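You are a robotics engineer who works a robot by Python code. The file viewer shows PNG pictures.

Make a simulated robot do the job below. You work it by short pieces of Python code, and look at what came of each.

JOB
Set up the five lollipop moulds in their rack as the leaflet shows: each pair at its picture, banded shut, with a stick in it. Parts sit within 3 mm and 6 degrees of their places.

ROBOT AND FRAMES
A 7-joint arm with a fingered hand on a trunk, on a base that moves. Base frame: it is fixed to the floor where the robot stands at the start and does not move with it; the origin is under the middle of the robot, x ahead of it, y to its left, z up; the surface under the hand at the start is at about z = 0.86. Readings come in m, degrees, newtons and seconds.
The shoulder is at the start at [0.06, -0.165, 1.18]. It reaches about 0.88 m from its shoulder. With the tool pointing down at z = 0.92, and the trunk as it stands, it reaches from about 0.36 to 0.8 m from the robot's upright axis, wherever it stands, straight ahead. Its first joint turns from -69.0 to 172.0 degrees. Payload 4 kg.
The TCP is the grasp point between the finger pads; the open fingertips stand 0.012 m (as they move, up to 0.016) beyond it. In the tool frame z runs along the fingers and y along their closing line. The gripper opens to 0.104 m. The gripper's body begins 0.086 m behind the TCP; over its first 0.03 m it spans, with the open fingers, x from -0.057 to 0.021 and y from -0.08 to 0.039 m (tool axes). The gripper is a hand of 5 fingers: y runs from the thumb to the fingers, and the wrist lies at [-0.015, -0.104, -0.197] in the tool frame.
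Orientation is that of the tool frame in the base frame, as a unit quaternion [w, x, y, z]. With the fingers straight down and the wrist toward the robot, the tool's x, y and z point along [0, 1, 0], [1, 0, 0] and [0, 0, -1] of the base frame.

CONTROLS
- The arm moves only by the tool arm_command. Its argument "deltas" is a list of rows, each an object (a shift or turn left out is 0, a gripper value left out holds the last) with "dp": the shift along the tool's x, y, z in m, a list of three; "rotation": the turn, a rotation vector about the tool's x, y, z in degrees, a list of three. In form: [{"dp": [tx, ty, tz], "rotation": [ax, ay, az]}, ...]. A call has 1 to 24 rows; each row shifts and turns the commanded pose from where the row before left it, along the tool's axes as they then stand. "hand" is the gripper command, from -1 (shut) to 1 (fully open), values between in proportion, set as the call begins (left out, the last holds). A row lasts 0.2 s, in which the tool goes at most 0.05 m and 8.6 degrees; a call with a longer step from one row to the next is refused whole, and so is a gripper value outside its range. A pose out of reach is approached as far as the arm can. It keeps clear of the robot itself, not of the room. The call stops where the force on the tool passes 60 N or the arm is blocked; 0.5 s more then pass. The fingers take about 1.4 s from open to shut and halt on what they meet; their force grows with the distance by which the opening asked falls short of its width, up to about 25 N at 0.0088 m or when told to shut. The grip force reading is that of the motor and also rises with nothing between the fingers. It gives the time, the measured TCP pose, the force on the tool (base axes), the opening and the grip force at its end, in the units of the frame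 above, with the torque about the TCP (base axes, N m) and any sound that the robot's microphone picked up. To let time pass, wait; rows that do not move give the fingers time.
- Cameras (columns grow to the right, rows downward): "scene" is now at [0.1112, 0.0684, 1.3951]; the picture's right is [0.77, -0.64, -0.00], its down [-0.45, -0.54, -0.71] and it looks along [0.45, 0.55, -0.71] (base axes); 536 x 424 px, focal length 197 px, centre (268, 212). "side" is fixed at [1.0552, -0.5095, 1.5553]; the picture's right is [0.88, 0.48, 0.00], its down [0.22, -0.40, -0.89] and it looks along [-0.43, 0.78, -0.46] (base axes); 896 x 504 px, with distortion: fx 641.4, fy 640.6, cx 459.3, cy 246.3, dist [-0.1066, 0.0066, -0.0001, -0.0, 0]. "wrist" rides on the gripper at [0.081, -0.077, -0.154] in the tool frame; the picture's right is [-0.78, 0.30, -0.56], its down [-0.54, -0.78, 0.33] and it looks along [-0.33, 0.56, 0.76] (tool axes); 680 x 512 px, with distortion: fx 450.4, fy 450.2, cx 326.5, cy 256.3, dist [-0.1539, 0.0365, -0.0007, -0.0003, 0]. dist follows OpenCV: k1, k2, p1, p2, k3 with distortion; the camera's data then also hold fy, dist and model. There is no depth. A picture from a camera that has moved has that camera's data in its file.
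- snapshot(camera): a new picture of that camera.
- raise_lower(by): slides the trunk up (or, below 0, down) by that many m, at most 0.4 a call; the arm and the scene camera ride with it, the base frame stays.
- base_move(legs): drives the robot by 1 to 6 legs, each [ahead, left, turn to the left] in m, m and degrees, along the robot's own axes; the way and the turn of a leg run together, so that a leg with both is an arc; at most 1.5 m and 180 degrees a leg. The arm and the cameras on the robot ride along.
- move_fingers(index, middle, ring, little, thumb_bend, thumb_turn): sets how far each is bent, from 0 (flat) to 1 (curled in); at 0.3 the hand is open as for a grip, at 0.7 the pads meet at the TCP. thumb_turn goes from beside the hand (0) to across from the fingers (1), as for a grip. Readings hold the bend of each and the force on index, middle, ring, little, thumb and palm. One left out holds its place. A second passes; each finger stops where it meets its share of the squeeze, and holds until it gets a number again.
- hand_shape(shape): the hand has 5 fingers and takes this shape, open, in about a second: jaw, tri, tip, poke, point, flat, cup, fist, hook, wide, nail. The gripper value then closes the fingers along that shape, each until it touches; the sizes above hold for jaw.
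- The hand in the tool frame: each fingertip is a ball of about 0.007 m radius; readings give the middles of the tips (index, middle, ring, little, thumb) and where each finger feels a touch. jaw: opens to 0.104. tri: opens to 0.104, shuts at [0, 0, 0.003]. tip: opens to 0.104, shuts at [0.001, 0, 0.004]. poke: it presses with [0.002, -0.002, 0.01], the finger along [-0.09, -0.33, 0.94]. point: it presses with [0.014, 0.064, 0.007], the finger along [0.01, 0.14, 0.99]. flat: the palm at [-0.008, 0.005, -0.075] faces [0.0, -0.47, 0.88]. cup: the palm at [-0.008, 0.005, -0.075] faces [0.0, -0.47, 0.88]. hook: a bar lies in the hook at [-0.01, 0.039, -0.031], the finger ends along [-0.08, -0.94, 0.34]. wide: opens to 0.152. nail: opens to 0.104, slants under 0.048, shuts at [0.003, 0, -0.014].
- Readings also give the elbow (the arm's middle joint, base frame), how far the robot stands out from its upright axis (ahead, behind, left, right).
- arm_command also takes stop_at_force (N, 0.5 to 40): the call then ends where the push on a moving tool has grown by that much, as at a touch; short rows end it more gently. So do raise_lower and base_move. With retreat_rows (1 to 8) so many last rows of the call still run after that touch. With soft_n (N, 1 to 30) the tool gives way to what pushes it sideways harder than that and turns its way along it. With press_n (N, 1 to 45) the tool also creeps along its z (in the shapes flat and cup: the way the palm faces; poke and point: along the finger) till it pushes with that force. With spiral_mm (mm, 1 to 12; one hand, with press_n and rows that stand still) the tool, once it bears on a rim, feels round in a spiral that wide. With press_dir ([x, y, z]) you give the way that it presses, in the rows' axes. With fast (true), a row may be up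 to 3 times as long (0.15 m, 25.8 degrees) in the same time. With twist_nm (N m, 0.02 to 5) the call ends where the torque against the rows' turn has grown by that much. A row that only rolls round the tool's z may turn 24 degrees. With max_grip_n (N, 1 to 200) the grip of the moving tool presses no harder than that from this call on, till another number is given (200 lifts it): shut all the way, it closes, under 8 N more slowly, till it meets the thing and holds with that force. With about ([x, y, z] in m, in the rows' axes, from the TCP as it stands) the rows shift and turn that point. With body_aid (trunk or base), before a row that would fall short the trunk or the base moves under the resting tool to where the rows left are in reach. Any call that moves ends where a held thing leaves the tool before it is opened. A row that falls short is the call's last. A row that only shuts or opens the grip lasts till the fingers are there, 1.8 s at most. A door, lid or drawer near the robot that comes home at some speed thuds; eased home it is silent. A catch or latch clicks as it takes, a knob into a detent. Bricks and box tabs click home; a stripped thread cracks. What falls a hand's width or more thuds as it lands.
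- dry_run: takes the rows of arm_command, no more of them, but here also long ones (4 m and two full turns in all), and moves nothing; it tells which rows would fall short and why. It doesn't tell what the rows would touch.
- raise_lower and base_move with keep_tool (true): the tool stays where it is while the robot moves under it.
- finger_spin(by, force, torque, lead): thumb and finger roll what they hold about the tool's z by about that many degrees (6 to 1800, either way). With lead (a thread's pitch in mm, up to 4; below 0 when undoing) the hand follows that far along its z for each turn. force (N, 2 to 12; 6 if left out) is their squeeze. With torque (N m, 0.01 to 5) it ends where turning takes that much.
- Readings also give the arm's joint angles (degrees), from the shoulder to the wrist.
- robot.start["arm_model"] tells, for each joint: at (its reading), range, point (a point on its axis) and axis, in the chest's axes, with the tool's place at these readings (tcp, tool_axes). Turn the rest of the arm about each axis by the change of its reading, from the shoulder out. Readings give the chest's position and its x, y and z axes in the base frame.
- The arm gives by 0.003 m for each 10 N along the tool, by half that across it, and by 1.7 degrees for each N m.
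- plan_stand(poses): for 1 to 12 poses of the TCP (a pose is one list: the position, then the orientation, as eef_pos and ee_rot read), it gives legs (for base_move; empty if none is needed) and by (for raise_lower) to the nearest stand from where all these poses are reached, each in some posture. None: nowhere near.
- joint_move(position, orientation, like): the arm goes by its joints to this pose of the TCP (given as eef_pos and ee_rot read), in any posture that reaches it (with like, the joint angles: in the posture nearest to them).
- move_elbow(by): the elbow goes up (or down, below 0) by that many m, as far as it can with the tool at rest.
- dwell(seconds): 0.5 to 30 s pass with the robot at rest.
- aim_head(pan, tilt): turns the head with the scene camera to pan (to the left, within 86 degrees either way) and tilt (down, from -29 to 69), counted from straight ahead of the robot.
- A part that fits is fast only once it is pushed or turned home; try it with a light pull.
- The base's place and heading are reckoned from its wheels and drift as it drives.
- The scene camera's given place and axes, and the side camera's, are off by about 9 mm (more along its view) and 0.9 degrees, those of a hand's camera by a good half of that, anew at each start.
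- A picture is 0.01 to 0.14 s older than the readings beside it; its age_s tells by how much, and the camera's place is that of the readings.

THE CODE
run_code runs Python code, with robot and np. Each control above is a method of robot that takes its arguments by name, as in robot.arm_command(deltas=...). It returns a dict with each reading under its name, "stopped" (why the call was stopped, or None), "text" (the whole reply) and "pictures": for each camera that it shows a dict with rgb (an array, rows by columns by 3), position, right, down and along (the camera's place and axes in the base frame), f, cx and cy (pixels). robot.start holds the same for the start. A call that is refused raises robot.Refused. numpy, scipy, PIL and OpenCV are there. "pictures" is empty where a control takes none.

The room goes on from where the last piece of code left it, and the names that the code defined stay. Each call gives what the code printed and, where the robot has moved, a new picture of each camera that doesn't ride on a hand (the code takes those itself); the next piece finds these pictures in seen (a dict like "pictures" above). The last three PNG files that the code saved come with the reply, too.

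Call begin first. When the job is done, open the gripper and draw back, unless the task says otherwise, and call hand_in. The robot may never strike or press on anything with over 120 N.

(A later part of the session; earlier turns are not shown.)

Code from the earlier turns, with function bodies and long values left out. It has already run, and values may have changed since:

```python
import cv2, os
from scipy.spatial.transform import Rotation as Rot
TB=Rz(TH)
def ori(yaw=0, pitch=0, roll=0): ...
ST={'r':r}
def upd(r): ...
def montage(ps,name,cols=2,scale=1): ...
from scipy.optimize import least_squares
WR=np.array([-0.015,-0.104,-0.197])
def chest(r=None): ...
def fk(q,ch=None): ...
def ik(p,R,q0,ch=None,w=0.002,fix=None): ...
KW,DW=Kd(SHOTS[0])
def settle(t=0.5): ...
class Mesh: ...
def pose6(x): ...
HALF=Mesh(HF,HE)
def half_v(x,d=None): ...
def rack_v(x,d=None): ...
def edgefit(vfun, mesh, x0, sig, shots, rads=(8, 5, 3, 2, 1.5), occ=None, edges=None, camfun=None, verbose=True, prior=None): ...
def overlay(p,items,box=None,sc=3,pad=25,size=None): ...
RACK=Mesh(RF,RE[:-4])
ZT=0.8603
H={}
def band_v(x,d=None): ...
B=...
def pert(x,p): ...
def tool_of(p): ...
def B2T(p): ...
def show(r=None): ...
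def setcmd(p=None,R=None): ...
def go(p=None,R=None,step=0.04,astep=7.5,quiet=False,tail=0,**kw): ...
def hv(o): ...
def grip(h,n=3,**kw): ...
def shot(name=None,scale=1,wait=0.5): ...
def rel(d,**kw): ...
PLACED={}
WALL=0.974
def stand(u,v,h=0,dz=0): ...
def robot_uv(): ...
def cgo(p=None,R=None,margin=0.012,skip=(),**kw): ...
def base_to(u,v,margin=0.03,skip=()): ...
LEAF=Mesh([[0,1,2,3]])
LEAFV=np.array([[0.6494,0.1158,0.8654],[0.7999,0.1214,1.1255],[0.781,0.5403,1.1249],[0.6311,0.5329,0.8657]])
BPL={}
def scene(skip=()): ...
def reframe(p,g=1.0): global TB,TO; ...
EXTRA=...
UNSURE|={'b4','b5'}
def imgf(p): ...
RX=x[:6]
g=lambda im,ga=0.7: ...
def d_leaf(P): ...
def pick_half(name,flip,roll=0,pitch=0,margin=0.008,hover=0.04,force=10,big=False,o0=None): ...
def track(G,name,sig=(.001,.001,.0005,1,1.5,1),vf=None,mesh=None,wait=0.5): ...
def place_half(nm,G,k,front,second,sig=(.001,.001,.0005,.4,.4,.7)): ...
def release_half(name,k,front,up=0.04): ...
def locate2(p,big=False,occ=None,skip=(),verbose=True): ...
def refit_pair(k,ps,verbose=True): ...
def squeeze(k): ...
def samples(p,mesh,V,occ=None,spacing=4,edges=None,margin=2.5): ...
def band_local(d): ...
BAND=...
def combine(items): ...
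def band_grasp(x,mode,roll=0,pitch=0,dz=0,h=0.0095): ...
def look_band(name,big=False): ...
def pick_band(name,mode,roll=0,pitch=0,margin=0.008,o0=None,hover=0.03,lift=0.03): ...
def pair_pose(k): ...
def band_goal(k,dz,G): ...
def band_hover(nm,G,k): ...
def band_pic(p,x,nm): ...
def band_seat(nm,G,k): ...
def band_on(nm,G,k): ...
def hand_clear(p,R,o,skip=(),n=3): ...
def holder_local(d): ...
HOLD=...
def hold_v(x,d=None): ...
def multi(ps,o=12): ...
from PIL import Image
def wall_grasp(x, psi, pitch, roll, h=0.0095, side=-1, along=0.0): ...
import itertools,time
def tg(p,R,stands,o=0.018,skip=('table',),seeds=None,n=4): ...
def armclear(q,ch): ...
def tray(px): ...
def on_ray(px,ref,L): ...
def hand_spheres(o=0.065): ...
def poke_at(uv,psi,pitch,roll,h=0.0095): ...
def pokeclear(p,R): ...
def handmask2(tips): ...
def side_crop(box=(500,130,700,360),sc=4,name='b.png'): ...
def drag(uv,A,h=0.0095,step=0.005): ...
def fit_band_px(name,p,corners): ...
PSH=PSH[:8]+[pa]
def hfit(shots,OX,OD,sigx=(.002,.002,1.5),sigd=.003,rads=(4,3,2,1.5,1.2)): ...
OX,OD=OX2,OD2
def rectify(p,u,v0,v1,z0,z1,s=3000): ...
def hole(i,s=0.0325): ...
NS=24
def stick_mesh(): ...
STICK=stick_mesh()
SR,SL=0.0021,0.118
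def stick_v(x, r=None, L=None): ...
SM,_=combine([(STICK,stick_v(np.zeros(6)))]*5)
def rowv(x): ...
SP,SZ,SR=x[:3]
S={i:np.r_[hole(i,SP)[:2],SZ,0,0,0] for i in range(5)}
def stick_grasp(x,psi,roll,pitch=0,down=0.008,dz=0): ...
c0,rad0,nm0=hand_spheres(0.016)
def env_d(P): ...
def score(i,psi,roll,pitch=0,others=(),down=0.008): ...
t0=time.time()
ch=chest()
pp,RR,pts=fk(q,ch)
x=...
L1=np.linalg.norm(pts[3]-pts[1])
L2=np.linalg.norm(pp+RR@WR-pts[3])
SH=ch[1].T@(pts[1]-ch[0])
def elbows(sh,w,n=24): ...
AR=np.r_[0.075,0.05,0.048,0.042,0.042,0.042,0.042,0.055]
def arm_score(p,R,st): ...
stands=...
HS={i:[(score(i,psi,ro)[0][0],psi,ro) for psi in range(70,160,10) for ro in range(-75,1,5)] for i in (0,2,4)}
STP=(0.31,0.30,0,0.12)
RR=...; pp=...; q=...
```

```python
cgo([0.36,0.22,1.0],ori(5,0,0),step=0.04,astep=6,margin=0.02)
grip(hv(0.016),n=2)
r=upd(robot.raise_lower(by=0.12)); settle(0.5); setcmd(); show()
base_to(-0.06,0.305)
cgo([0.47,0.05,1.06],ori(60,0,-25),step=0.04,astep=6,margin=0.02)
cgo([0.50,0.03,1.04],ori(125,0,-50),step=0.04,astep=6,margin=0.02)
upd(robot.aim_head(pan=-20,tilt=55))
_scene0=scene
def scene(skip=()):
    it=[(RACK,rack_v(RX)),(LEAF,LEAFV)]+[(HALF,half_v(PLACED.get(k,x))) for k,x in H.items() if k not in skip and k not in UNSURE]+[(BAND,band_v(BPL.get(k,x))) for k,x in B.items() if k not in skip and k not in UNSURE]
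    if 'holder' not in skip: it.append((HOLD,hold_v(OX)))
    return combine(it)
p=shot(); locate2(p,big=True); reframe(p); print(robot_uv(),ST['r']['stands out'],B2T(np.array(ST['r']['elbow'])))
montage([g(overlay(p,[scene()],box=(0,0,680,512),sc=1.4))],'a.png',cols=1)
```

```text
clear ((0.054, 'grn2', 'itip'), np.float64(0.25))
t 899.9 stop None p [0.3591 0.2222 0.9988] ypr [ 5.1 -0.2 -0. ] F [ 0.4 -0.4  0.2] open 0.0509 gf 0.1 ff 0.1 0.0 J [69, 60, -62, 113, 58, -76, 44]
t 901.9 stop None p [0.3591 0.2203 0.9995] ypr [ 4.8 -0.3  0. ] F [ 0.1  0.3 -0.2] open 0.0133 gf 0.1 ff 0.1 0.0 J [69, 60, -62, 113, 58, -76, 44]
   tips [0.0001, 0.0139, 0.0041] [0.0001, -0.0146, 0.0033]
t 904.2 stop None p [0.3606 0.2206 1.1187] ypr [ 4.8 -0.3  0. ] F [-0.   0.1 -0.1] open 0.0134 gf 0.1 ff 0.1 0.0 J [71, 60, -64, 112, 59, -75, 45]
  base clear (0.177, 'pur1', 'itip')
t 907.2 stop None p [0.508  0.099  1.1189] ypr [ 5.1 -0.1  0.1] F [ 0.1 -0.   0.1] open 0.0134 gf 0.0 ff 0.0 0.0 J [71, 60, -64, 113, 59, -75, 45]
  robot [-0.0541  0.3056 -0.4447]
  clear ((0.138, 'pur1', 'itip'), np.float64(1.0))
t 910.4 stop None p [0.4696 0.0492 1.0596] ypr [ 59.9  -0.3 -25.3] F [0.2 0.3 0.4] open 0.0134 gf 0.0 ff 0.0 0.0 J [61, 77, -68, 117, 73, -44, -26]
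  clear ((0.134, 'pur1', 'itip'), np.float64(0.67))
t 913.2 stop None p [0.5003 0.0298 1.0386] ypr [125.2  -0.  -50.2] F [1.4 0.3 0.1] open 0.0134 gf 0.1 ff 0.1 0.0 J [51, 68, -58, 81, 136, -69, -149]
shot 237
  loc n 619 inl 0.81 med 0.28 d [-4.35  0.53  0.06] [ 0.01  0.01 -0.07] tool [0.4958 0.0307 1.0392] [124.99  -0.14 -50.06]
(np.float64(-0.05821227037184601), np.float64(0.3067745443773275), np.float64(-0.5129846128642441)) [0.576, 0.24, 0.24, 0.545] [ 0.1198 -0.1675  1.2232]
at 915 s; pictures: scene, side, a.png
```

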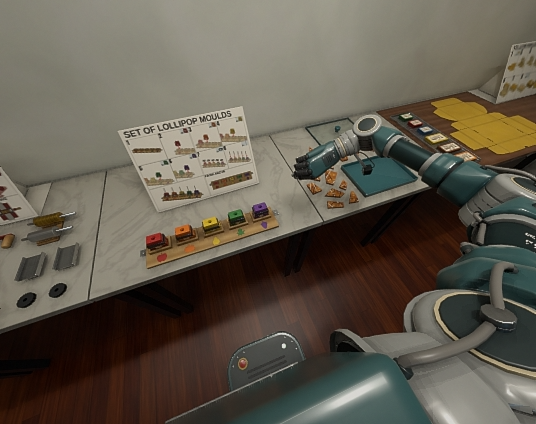

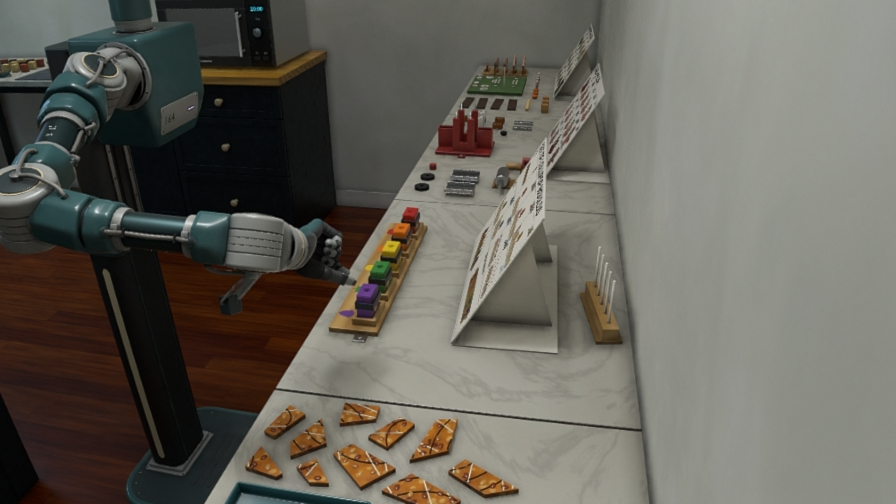

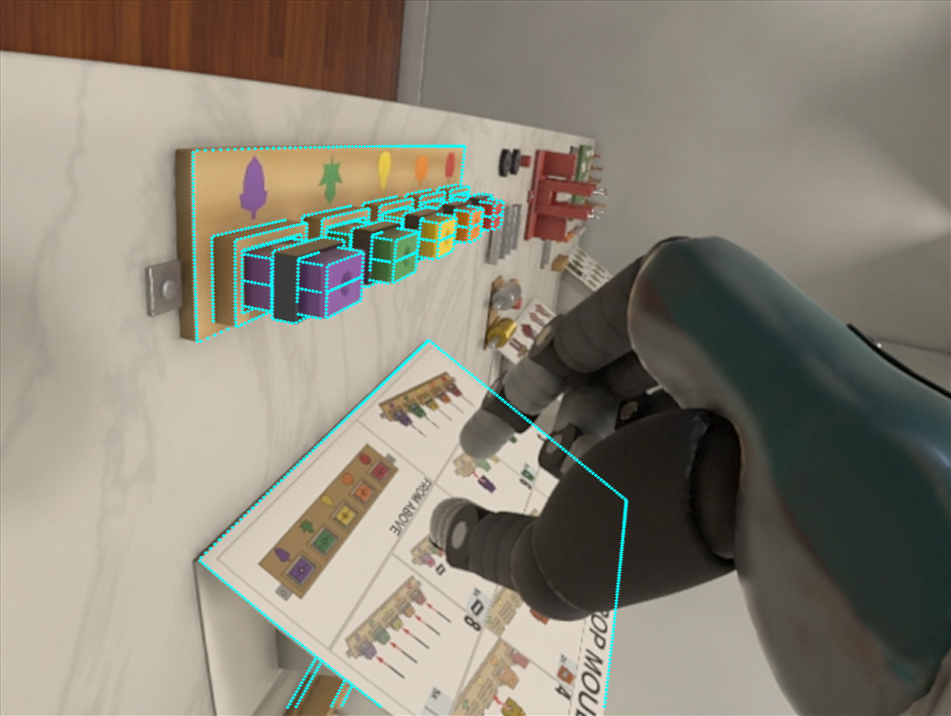

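```python
s=robot.snapshot(camera='scene')['pictures']['scene']
def floor_pt(s,u,v,z=0):
    d=np.array(s['along'])+np.array(s['right'])*(u-s['cx'])/s['f']+np.array(s['down'])*(v-s['cy'])/s['f']; C=np.array(s['position']); return B2T(C+d*(z-C[2])/d[2])
print([floor_pt(s,*a).round(3) for a in [(286,270),(297,274),(187,306)]])
base_to(0.31,0.31)
print(ST['r']['stands out'])
p=shot(); locate2(p,big=True); reframe(p); print(robot_uv(),B2T(np.array(ST['r']['elbow'])))
montage([g(overlay(p,[scene()]+[(STICK,stick_v(S[i],L=0.088)) for i in S],box=(0,0,680,512),sc=1.6))],'a.png',cols=1)
```

```text
[array([ 0.496, -0.027,  0.   ]), array([ 0.439, -0.093,  0.   ]), array([0.502, 0.723, 0.   ])]
  base clear (0.051, 'leaf', 'cpip')
t 918.8 stop None p [0.8648 0.0327 1.0391] ypr [124.9  -0.1 -50. ] F [0.1 0.  0. ] open 0.0134 gf 0.0 ff 0.1 0.1 J [51, 68, -58, 81, 136, -69, -148]
  robot [ 0.3149  0.3096 -0.513 ]
[0.576, 0.24, 0.24, 0.545]
shot 238
  loc n 280 inl 0.95 med 0.16 d [-4.25 -0.79  0.17] [-0.01  0.04  0.01] tool [0.8606 0.0332 1.0394] [124.91  -0.13 -50.03]
(np.float64(0.31073712937296105), np.float64(0.308724185665673), np.float64(-0.5051679382146439)) [ 0.488 -0.167  1.222]
at 919 s; pictures: scene, side, a.png
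```

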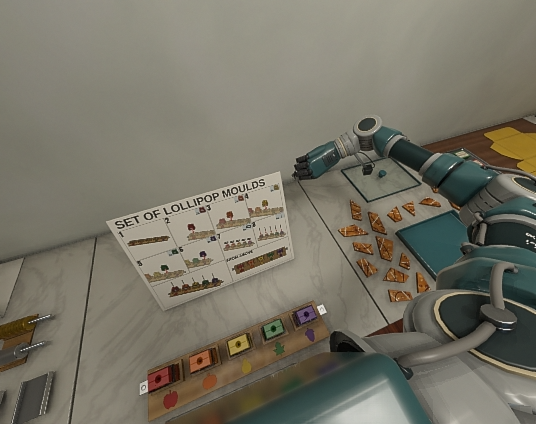

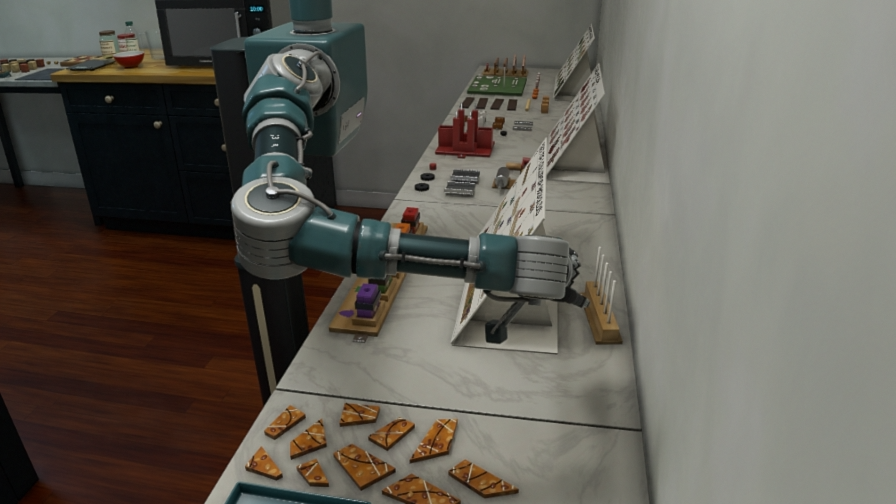

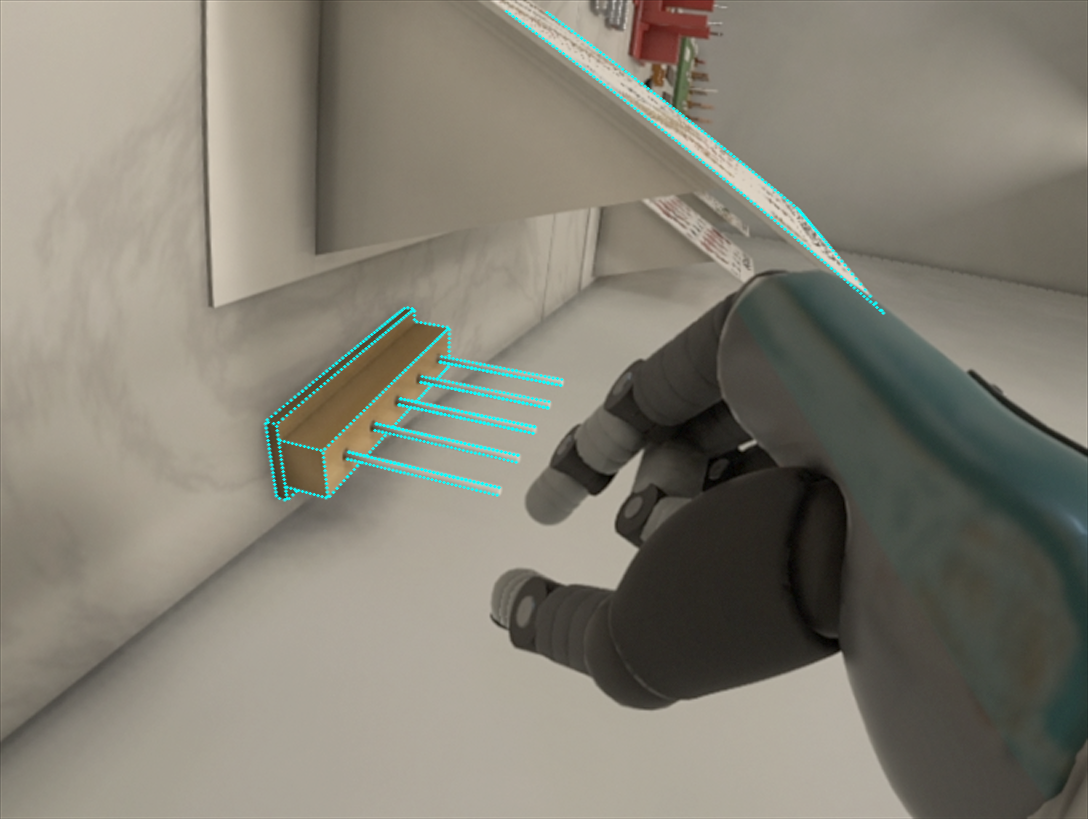

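```python
for i in S: EXTRA['s%d'%i]=(np.r_[S[i][:2],ZT,0,0,0],[0.002,0.002,0.0615],0.0615)
INH=[0,1,2,3,4]
def stick_items(skip=()): return [(STICK,stick_v(S[i],L=0.087)) for i in INH if i not in skip]
def look_holder(skip=(),name=None):
    p=shot(); M,V=combine([(HOLD,hold_v(OX)),(LEAF,LEAFV)]+stick_items(skip))
    x,info=edgefit(lambda x:V,M,np.zeros(6),[.002,.002,.0007,.08,.08,.15],[p],rads=(4,3,2,1.5,1.2),camfun=pert,verbose=False)
    q=pert(x,p); p['C']=q['C'];p['R']=q['R']; p['loc']=x; setcmd(*tool_of(p))
    print('  holder n',info['n'],'inl %.2f med %.2f'%(info['inl'],info['med']),'d',(x[:3]*1000).round(2),x[3:].round(2),'sd',(info['sd'][:3]*1000).round(2),'tool',tool_of(p)[0].round(4))
    if name: Image.fromarray(g(overlay(p,[(M,V)],box=(40,150,460,450),sc=3))).save(name)
    return p
def tipmid(p):
    t,R=tool_of(p); return t+R@((p['tips'][0]+p['tips'][4])/2)
i=0; AS=(125,-50)
cgo([0.915,0.12,1.015],ori(AS[0],0,AS[1]),step=0.02,margin=0.02,stop_at_force=4)
cgo(*stick_grasp(S[i],*AS,dz=0.028),step=0.01,margin=0.008,stop_at_force=4)
p=look_holder(name='a.png'); print((tipmid(p)-S[i][:3])*1000)
_=side_crop((470,130,700,380),4)
```

```text
clear ((0.037, 'wall', 'ttip'), np.float64(1.0))
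t 923.9 stop None p [0.9151 0.1196 1.0146] ypr [125.   -0.2 -49.9] F [ 0.  -0.5  0.4] open 0.0134 gf 0.1 ff 0.0 0.1 J [56, 54, -62, 77, 129, -63, -142]
  clear ((0.016, 's0', 'ttip'), np.float64(1.0))
t 927.3 stop None p [0.9279 0.1868 1.0049] ypr [124.9  -0.1 -50. ] F [-0.7  0.4  0.4] open 0.0134 gf 0.1 ff 0.0 0.0 J [57, 48, -64, 78, 124, -57, -137]
shot 239
  holder n 785 inl 0.83 med 0.21 d [-0.52 -1.1  -0.72] [-0.02 -0.32 -0.06] sd [0.12 0.21 0.23] tool [0.9273 0.1865 1.0044]
[ 0.4943 -1.8819 19.0517]
at 928 s; pictures: scene, side, a.png, b.png
```

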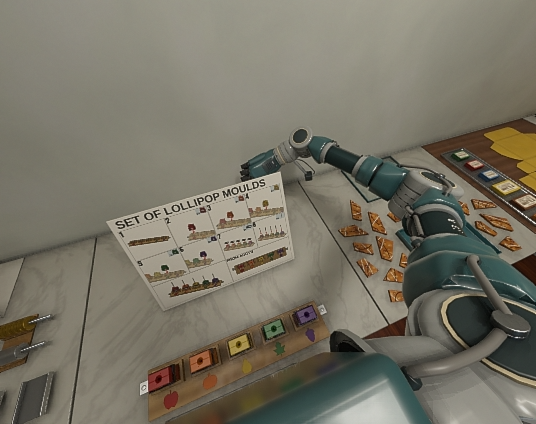

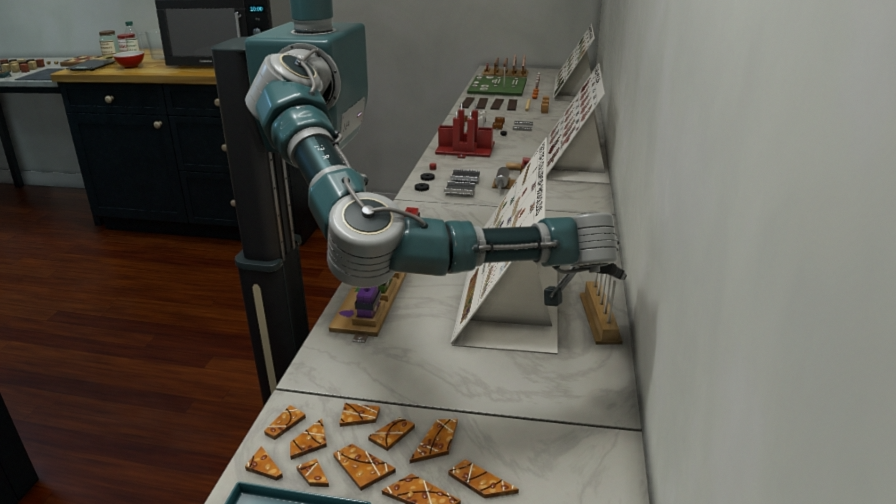

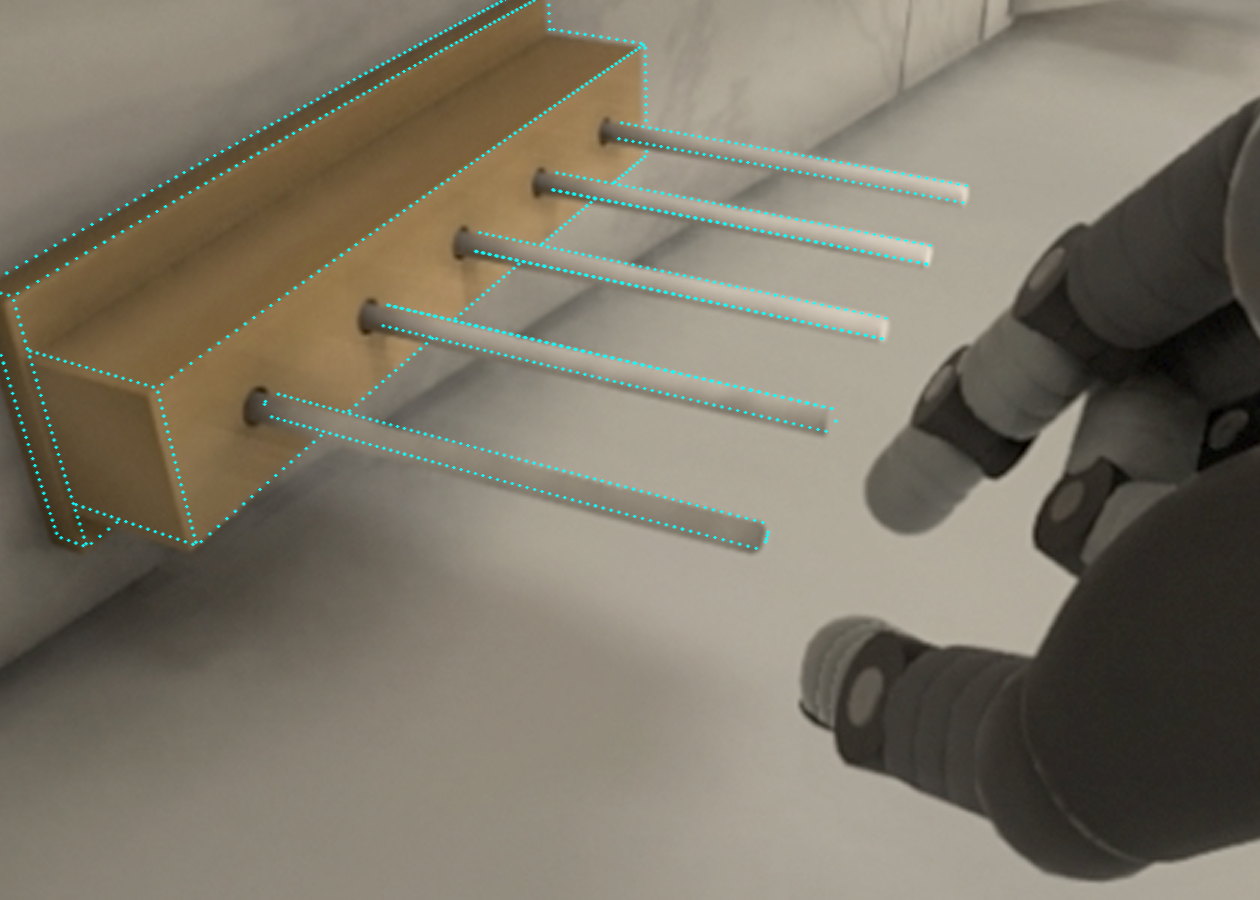

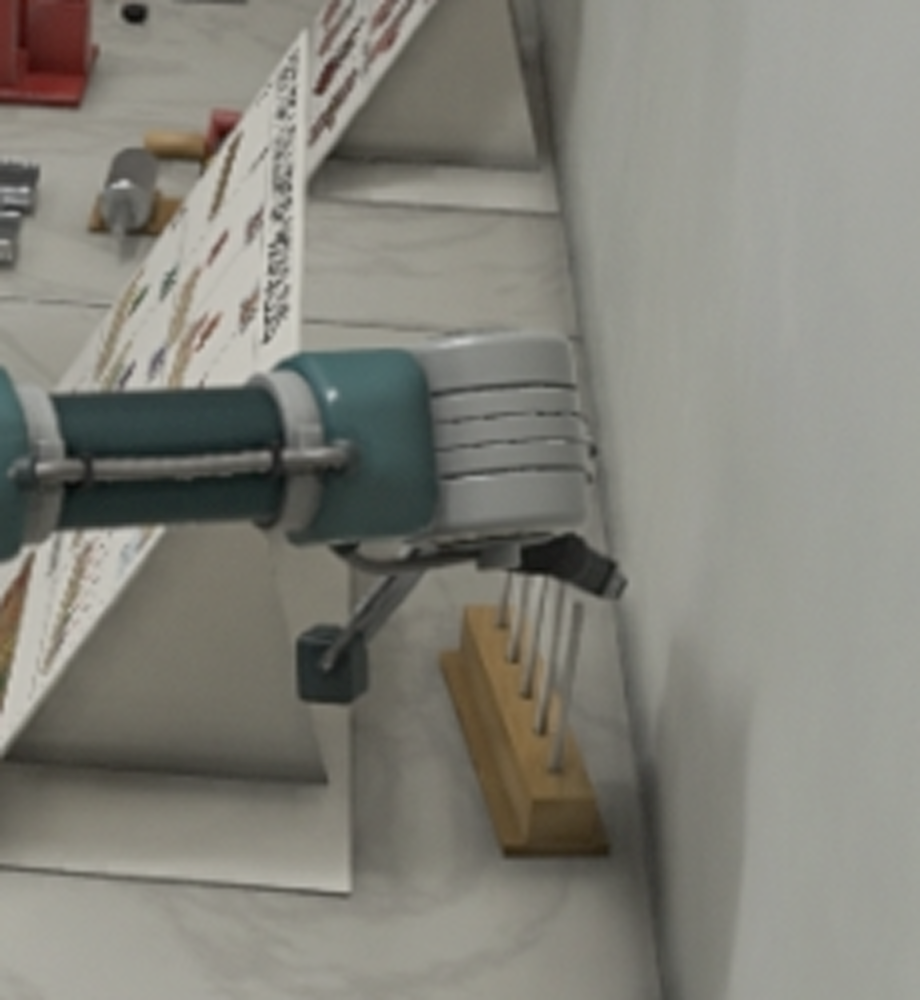

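```python
DN=0.011
def fit_stick_in_holder(p,i):
    x,info=edgefit(lambda x:stick_v(x,L=0.085),STICK,S[i],[.0004,.0004,.0005,0,.15,.15],[p],rads=(3,2,1.5),verbose=False)
    print('  stick n',info['n'],'inl %.2f'%info['inl'],'d',((x-S[i])[:3]*1000).round(2),x[4:].round(2)); return x
r=go(*stick_grasp(S[i],*AS,down=DN),step=0.004,stop_at_force=3,tail=1)
p=look_holder(name='a.png'); x=fit_stick_in_holder(p,i); t,R=tool_of(p); e=tipmid(p)-x[:3]
def pinch_err(p,x):
    t,R=tool_of(p); e=tipmid(p)-x[:3]; y=R[:,1]; f=np.cross([0,0,1.],y); f*=np.sign(f@R[:,2])
    print('  pinch: along closing %.2f  along finger %.2f  z %.2f'%(e@y*1000,e@f*1000,e[2]*1000)); return e
e=pinch_err(p,x)
```

```text
t 930.1 stop None p [0.9282 0.1891 0.9748] ypr [124.9  -0.1 -49.9] F [-0.2 -0.3 -0.2] open 0.0134 gf 0.0 ff 0.1 0.1 J [54, 46, -64, 76, 124, -56, -140]
shot 240
  holder n 684 inl 0.74 med 0.17 d [-0.84 -0.74  1.25] [ 0.13 -0.18  0.1 ] sd [0.12 0.2  0.19] tool [0.9267 0.1889 0.9755]
  stick n 88 inl 0.80 d [-0.76  0.46  0.  ] [0.02 0.02]
  pinch: along closing -0.32  along finger 0.53  z -9.86
at 931 s; pictures: scene, side, a.png
```

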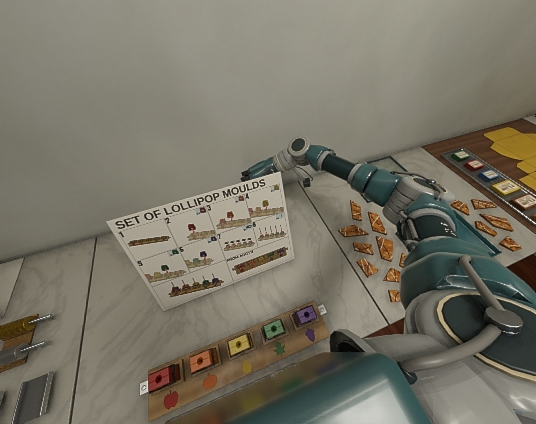

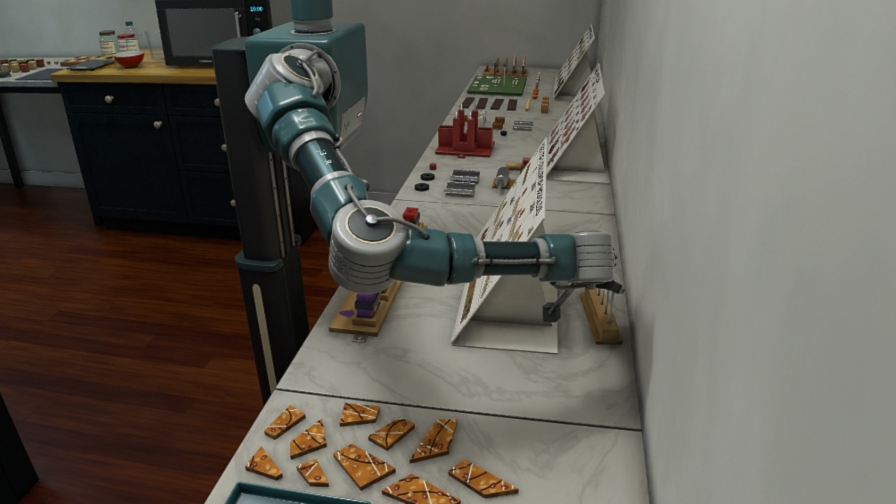

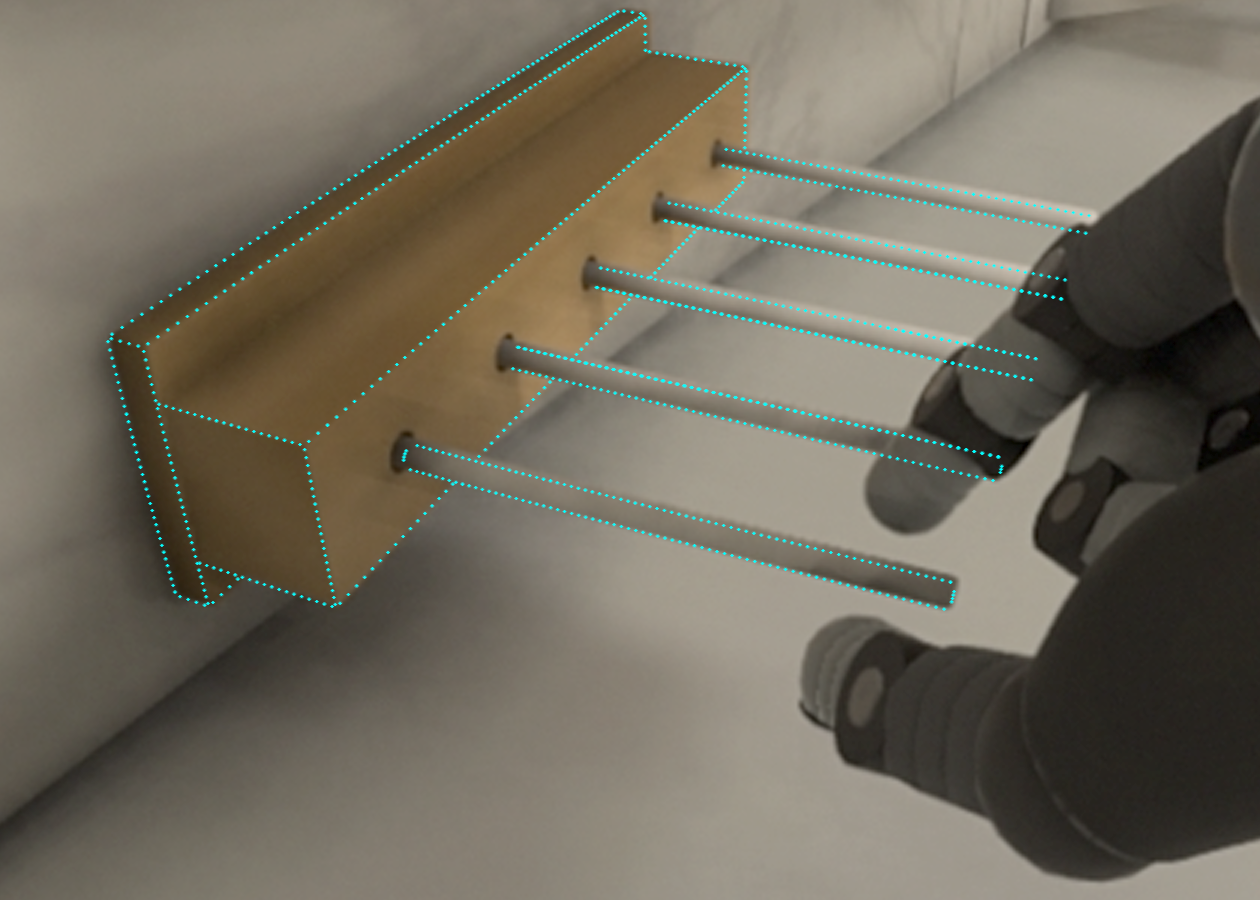

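```python
r=grip(-1,n=5,max_grip_n=8)
p0=look_holder(skip=(i,))
r=rel([0,0,0.012],step=0.002,stop_at_force=3,tail=1)
p1=shot()
if not r['stopped']: r=rel([0,0,0.03],step=0.004,stop_at_force=3,tail=1)
p=look_holder(skip=(i,))
montage([g(overlay(q,[],box=(40,150,460,450),sc=2)) for q in (p0,p1,p)],'a.png')
```

```text
t 932.7 stop None p [0.9283 0.1889 0.975 ] ypr [124.9  -0.2 -50.1] F [0.1 0.  0. ] open 0.0004 gf 7.4 ff 8.4 8.2 J [54, 46, -64, 76, 124, -56, -140]
   tips [0.0002, 0.0068, 0.0039] [0.0008, -0.0085, 0.0027]
shot 241
  holder n 627 inl 0.77 med 0.16 d [-0.89 -0.67  1.23] [ 0.12 -0.19  0.07] sd [0.12 0.21 0.19] tool [0.9266 0.1891 0.9755]
t 935.0 stop None p [0.9261 0.1903 0.987 ] ypr [124.9  -0.2 -50.1] F [-1.1 -0.4  0.4] open 0.0004 gf 8.2 ff 8.3 8.2 J [54, 47, -63, 77, 124, -56, -139]
shot 242
t 937.8 stop None p [0.9276 0.1888 1.0178] ypr [124.9  -0.1 -50. ] F [-0.3  0.5  0.1] open 0.0004 gf 8.2 ff 8.3 8.3 J [58, 48, -65, 80, 124, -57, -135]
shot 243
  holder n 635 inl 0.77 med 0.18 d [-0.59 -0.51  0.9 ] [ 0.13 -0.21  0.1 ] sd [0.11 0.17 0.22] tool [0.9266 0.1893 1.0186]
at 938 s; pictures: scene, side, a.png
```

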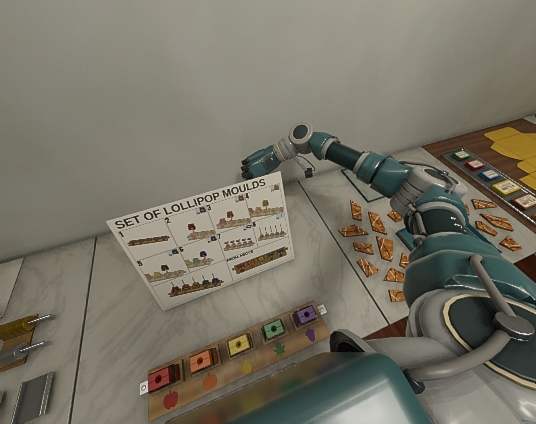

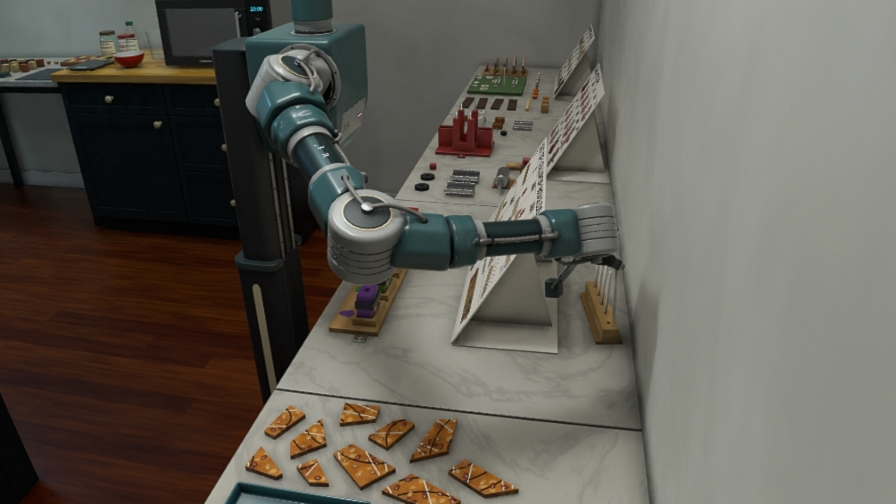

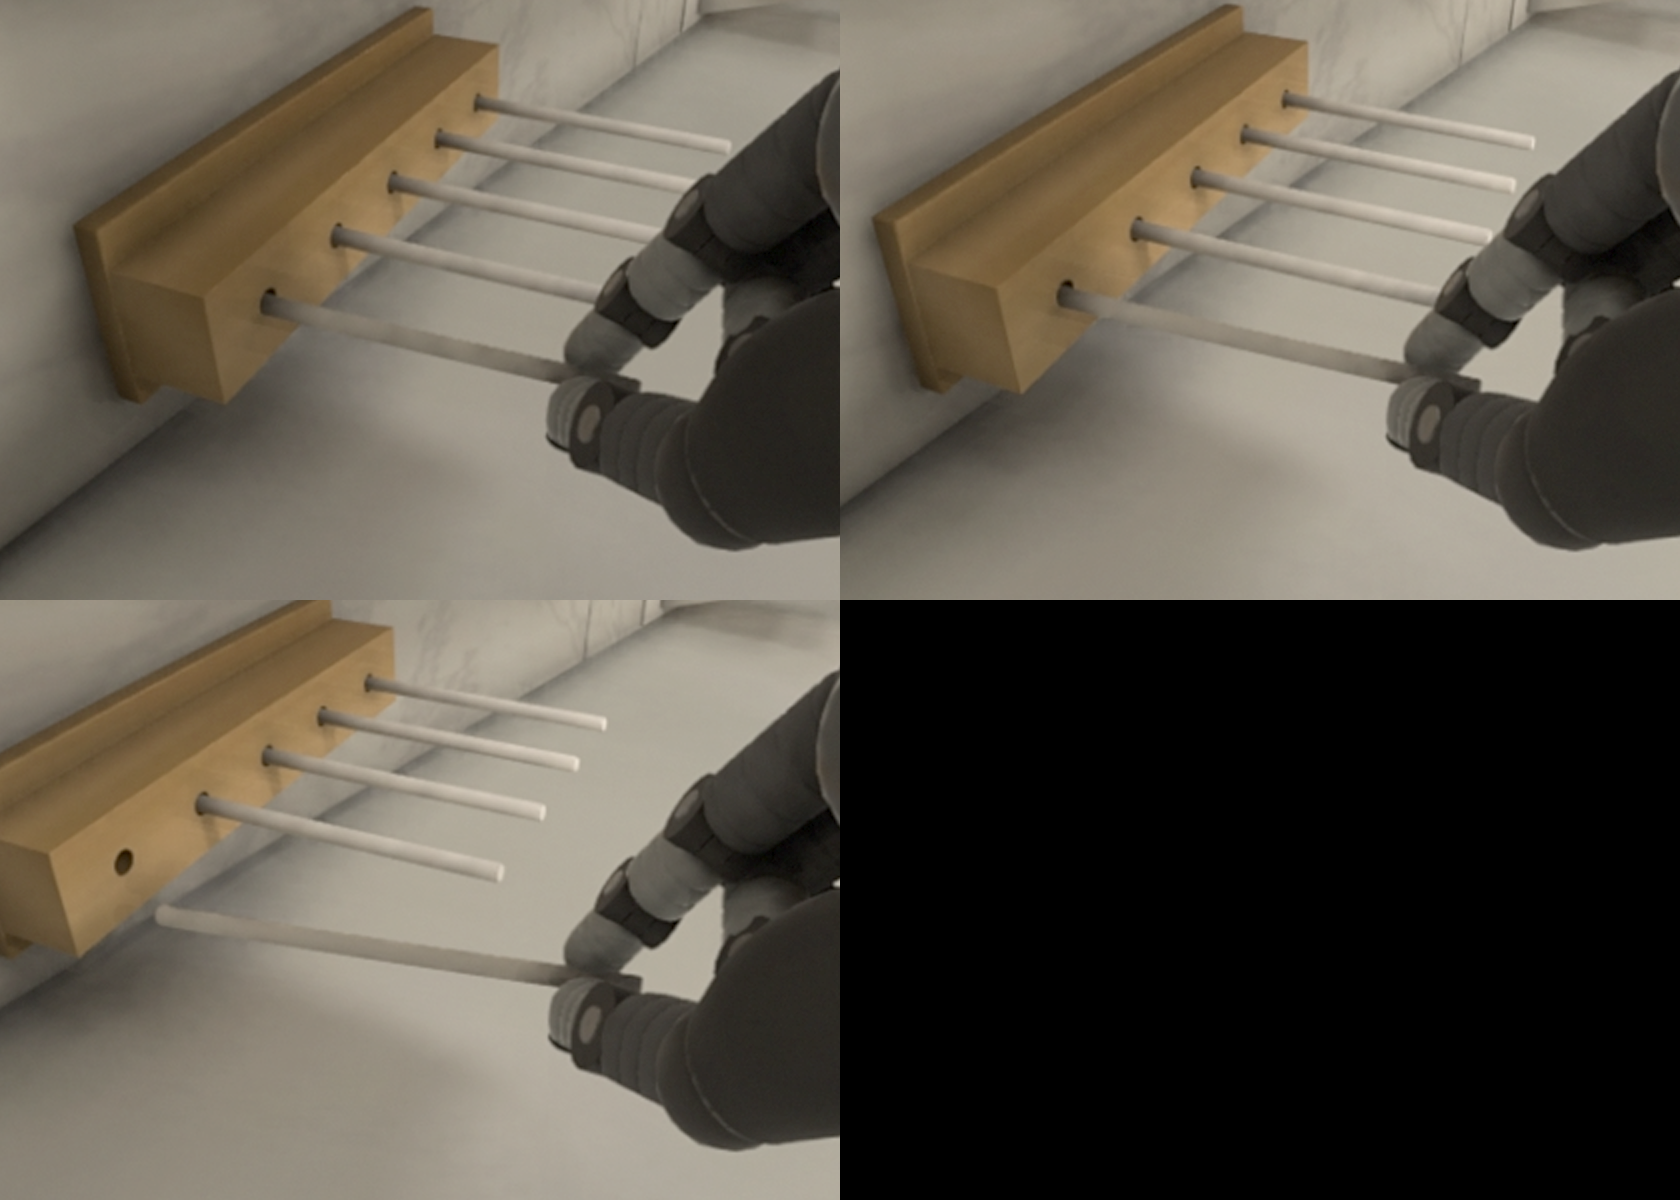

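```python
INH.remove(i); EXTRA.pop('s%d'%i)
cgo([0.90,0.11,1.05],step=0.015,margin=0.015)
cgo([0.85,0.02,1.08],step=0.02,margin=0.02)
pA=shot()
base_to(-0.04,0.33)
sd=robot.snapshot(camera='side')['pictures']['side']; print({k:v for k,v in sd.items() if k!='rgb'})
p=shot(); montage([g(pA['rgb']),g(p['rgb'])],'a.png')
```

```text
clear ((0.032, 'leaf', 'cmcp'), np.float64(1.0))
t 939.9 stop None p [0.901  0.1118 1.05  ] ypr [125.1  -0.2 -50.1] F [-0.3 -0.3 -0.6] open 0.0004 gf 8.0 ff 8.4 8.5 J [57, 59, -61, 82, 130, -64, -139]
  clear ((0.035, 'leaf', 'iprox'), np.float64(0.25))
t 941.6 stop None p [0.8515 0.0202 1.0793] ypr [125.1  -0.2 -50.1] F [ 0.6 -0.4 -0.6] open 0.0004 gf 7.8 ff 8.3 8.3 J [52, 71, -55, 84, 137, -72, -145]
shot 244
  base clear (0.065, 'leaf', 'cpip')
t 945.5 stop None p [0.4975 0.0435 1.0811] ypr [124.9  -0.1 -50. ] F [-0.  -0.2 -0.1] open 0.0004 gf 7.9 ff 8.3 8.3 J [52, 71, -55, 84, 137, -72, -145]
  robot [-0.0421  0.331  -0.6052]
{'position': array([ 1.0552, -0.5095,  1.5553]), 'right': array([0.8754, 0.4833, 0.    ]), 'down': array([ 0.2216, -0.4014, -0.8887]), 'along': array([-0.4295,  0.778 , -0.4585]), 'f': 641.4, 'cx': 459.3, 'cy': 246.3, 'fy': 640.6, 'dist': array([-0.1066,  0.0066, -0.0001, -0.    ,  0.    ]), 'model': 'radial', 'age_s': 0.048}
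shot 245
at 946 s; pictures: scene, side, a.png
```

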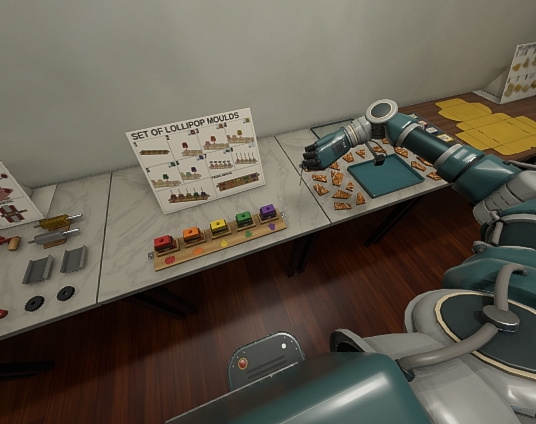

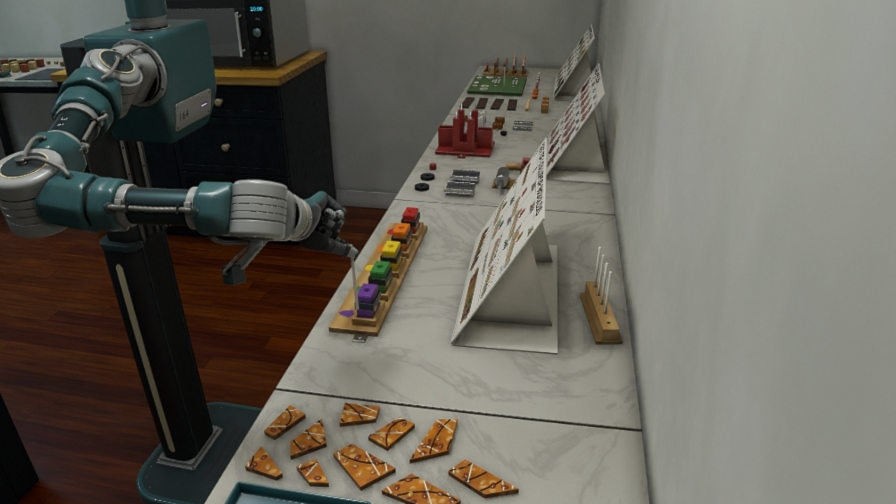

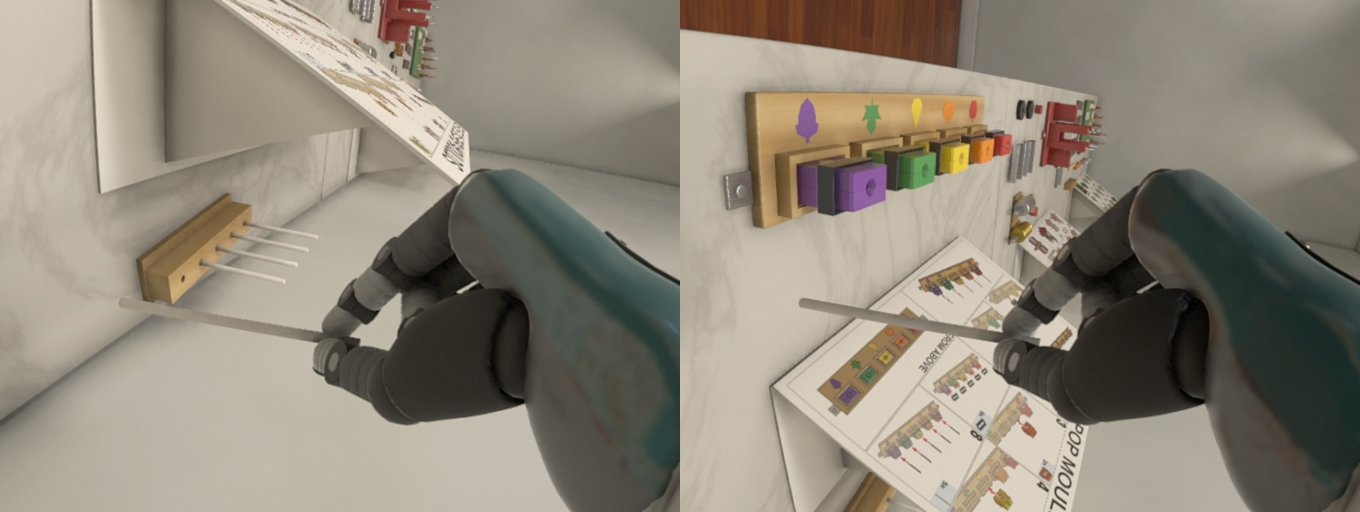

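```python
locate2(p,big=True); reframe(p)
def pj(p,P):
    K=p.get('K',KW); D=p.get('D',DW)
    Q=(np.atleast_2d(P)-p['C'])@p['R']; x=Q[:,0]/Q[:,2];y=Q[:,1]/Q[:,2];r2=np.minimum(x*x+y*y,1.5)
    k1,k2,p1,p2,_=D; f=1+k1*r2+k2*r2*r2
    return np.c_[K[0,0]*(x*f+2*p1*x*y+p2*(r2+2*x*x))+K[0,2],K[1,1]*(y*f+p1*(r2+2*y*y)+2*p2*x*y)+K[1,2]]
KS=np.array([[641.4,0,459.3],[0,640.6,246.3],[0,0,1]]); DS=np.array([-0.1066,0.0066,-0.0001,0,0])
Rs=np.c_[sd['right'],sd['down'],sd['along']]; U_,_,Vt=np.linalg.svd(Rs); Rs=U_@Vt
SIDE={'C':B2T(np.array(sd['position'])),'R':TB.T@Rs}
def sshot(n=3):
    im=np.mean([robot.snapshot(camera='side')['pictures']['side']['rgb'].astype(np.float32) for _ in range(n)],0)
    return dict(rgb=im.round().astype(np.uint8),K=KS,D=DS,C=SIDE['C'].copy(),R=SIDE['R'].copy(),mask=np.ones((520,900),np.uint8))
s=sshot()
M,V=combine([scene()]+stick_items())
Image.fromarray(g(overlay(s,[(M,V)],box=(300,120,650,370),sc=4))).save('a.png'); print(SIDE)
```

```text
loc n 692 inl 0.81 med 0.34 d [ 4.52 -1.38 -0.15] [ 0.03 -0.01 -0.02] tool [0.5022 0.042  1.0806] [124.87  -0.05 -50.04]
{'C': array([ 0.8259, -0.835 ,  1.5553]), 'R': array([[ 0.9861,  0.0762, -0.1478],
       [ 0.1663, -0.4521,  0.8763],
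       [ 0.    , -0.8887, -0.4585]])}
at 946 s; pictures: a.png
```

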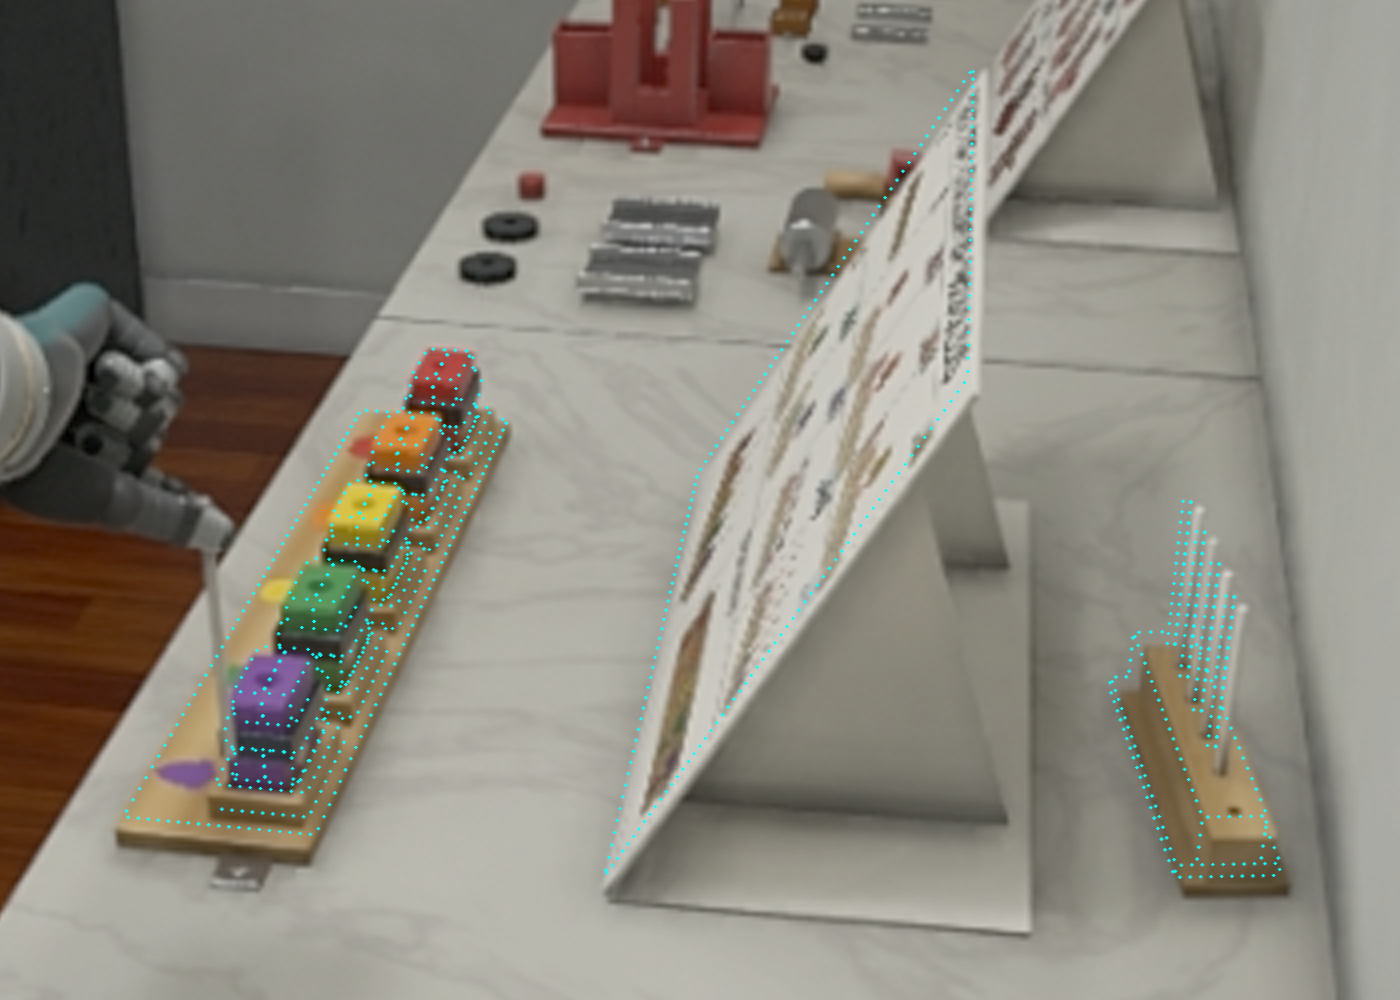

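```python
def scam(x,p):
    q=dict(p); q['C']=p['C']+x[:3]; q['R']=Rot.from_rotvec(np.radians(x[3:6])).as_matrix()@p['R']; return q
cv=lambda X,Y:np.array([300+(X+0.5)/4-0.5,120+(Y+0.5)/4-0.5])
pairs=[((607,873),(605,887)),((969,386),(978,393)),((973,69),(987,70)),((1176,878),(1183,896)),((1280,875),(1290,894)),((127,818),(117,830)),((1187,500),(1199,509))]
uv=pj(s,V); idx=[np.argmin(np.linalg.norm(uv-cv(*a),axis=1)) for a,b in pairs]; tg_=np.array([cv(*b) for a,b in pairs])
o=least_squares(lambda x:np.r_[(pj(scam(x,s),V[idx])-tg_).ravel()/0.6,x[:3]/0.012,x[3:]/1.0],np.zeros(6)); print(o.x,o.fun[:14].round(1))
s['mask'][200:275,280:365]=0
x,info=edgefit(lambda x:V,M,o.x,[.012,.012,.012,1,1,1],[s],rads=(1.5,1.2,1.0),camfun=scam,prior=np.zeros(6)); print(x,info['sd'])
q=scam(x,s); SIDE['C'],SIDE['R']=q['C'],q['R']; s=sshot()
Image.fromarray(g(overlay(s,[(M,V)],box=(300,120,650,370),sc=4))).save('a.png')
def bottom_px(p,guess_dir=None): pass
# stick in the tool frame: GS=(top point, unit direction pointing down)
def line_samples(p,A,Bp,rad=5,n=30,w=None,a0=0.15,a1=0.95):
    al=np.linspace(a0,a1,n); P=A+(Bp-A)*al[:,None]; q=pj(p,P); t=pj(p,P+(Bp-A)*1e-3)-q; t/=np.linalg.norm(t,axis=1)[:,None]; nn=np.c_[-t[:,1],t[:,0]]
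    ss=np.arange(-rad,rad+0.01,0.25); pts=q[:,None]+ss[None,:,None]*nn[:,None]
    return cv2.remap(p['rgb'].astype(np.float32),pts[...,0].astype(np.float32),pts[...,1].astype(np.float32),cv2.INTER_CUBIC),ss,q,nn
Image.fromarray(g(overlay(p,[],box=(100,270,400,390),sc=5))).save('b.png')
Image.fromarray(g(overlay(s,[],box=(330,235,380,320),sc=12))).save('c.png')
```

```text
[-0.0013  0.0202  0.0021 -0.2732 -0.2727  0.3402] [ 0.2  1.7 -0.2 -0.7 -0.8  0.   0.2 -0.2 -0.3  0.1  0.7 -1.4  0.2  0.4]
fit n 494 / 504 med 0.31 inl 0.84
[-0.0008  0.0217  0.0051 -0.376  -0.3863  0.3474] [0.0017 0.0016 0.0022 0.1195 0.0582 0.0714]
at 946 s; pictures: a.png, b.png, c.png
```

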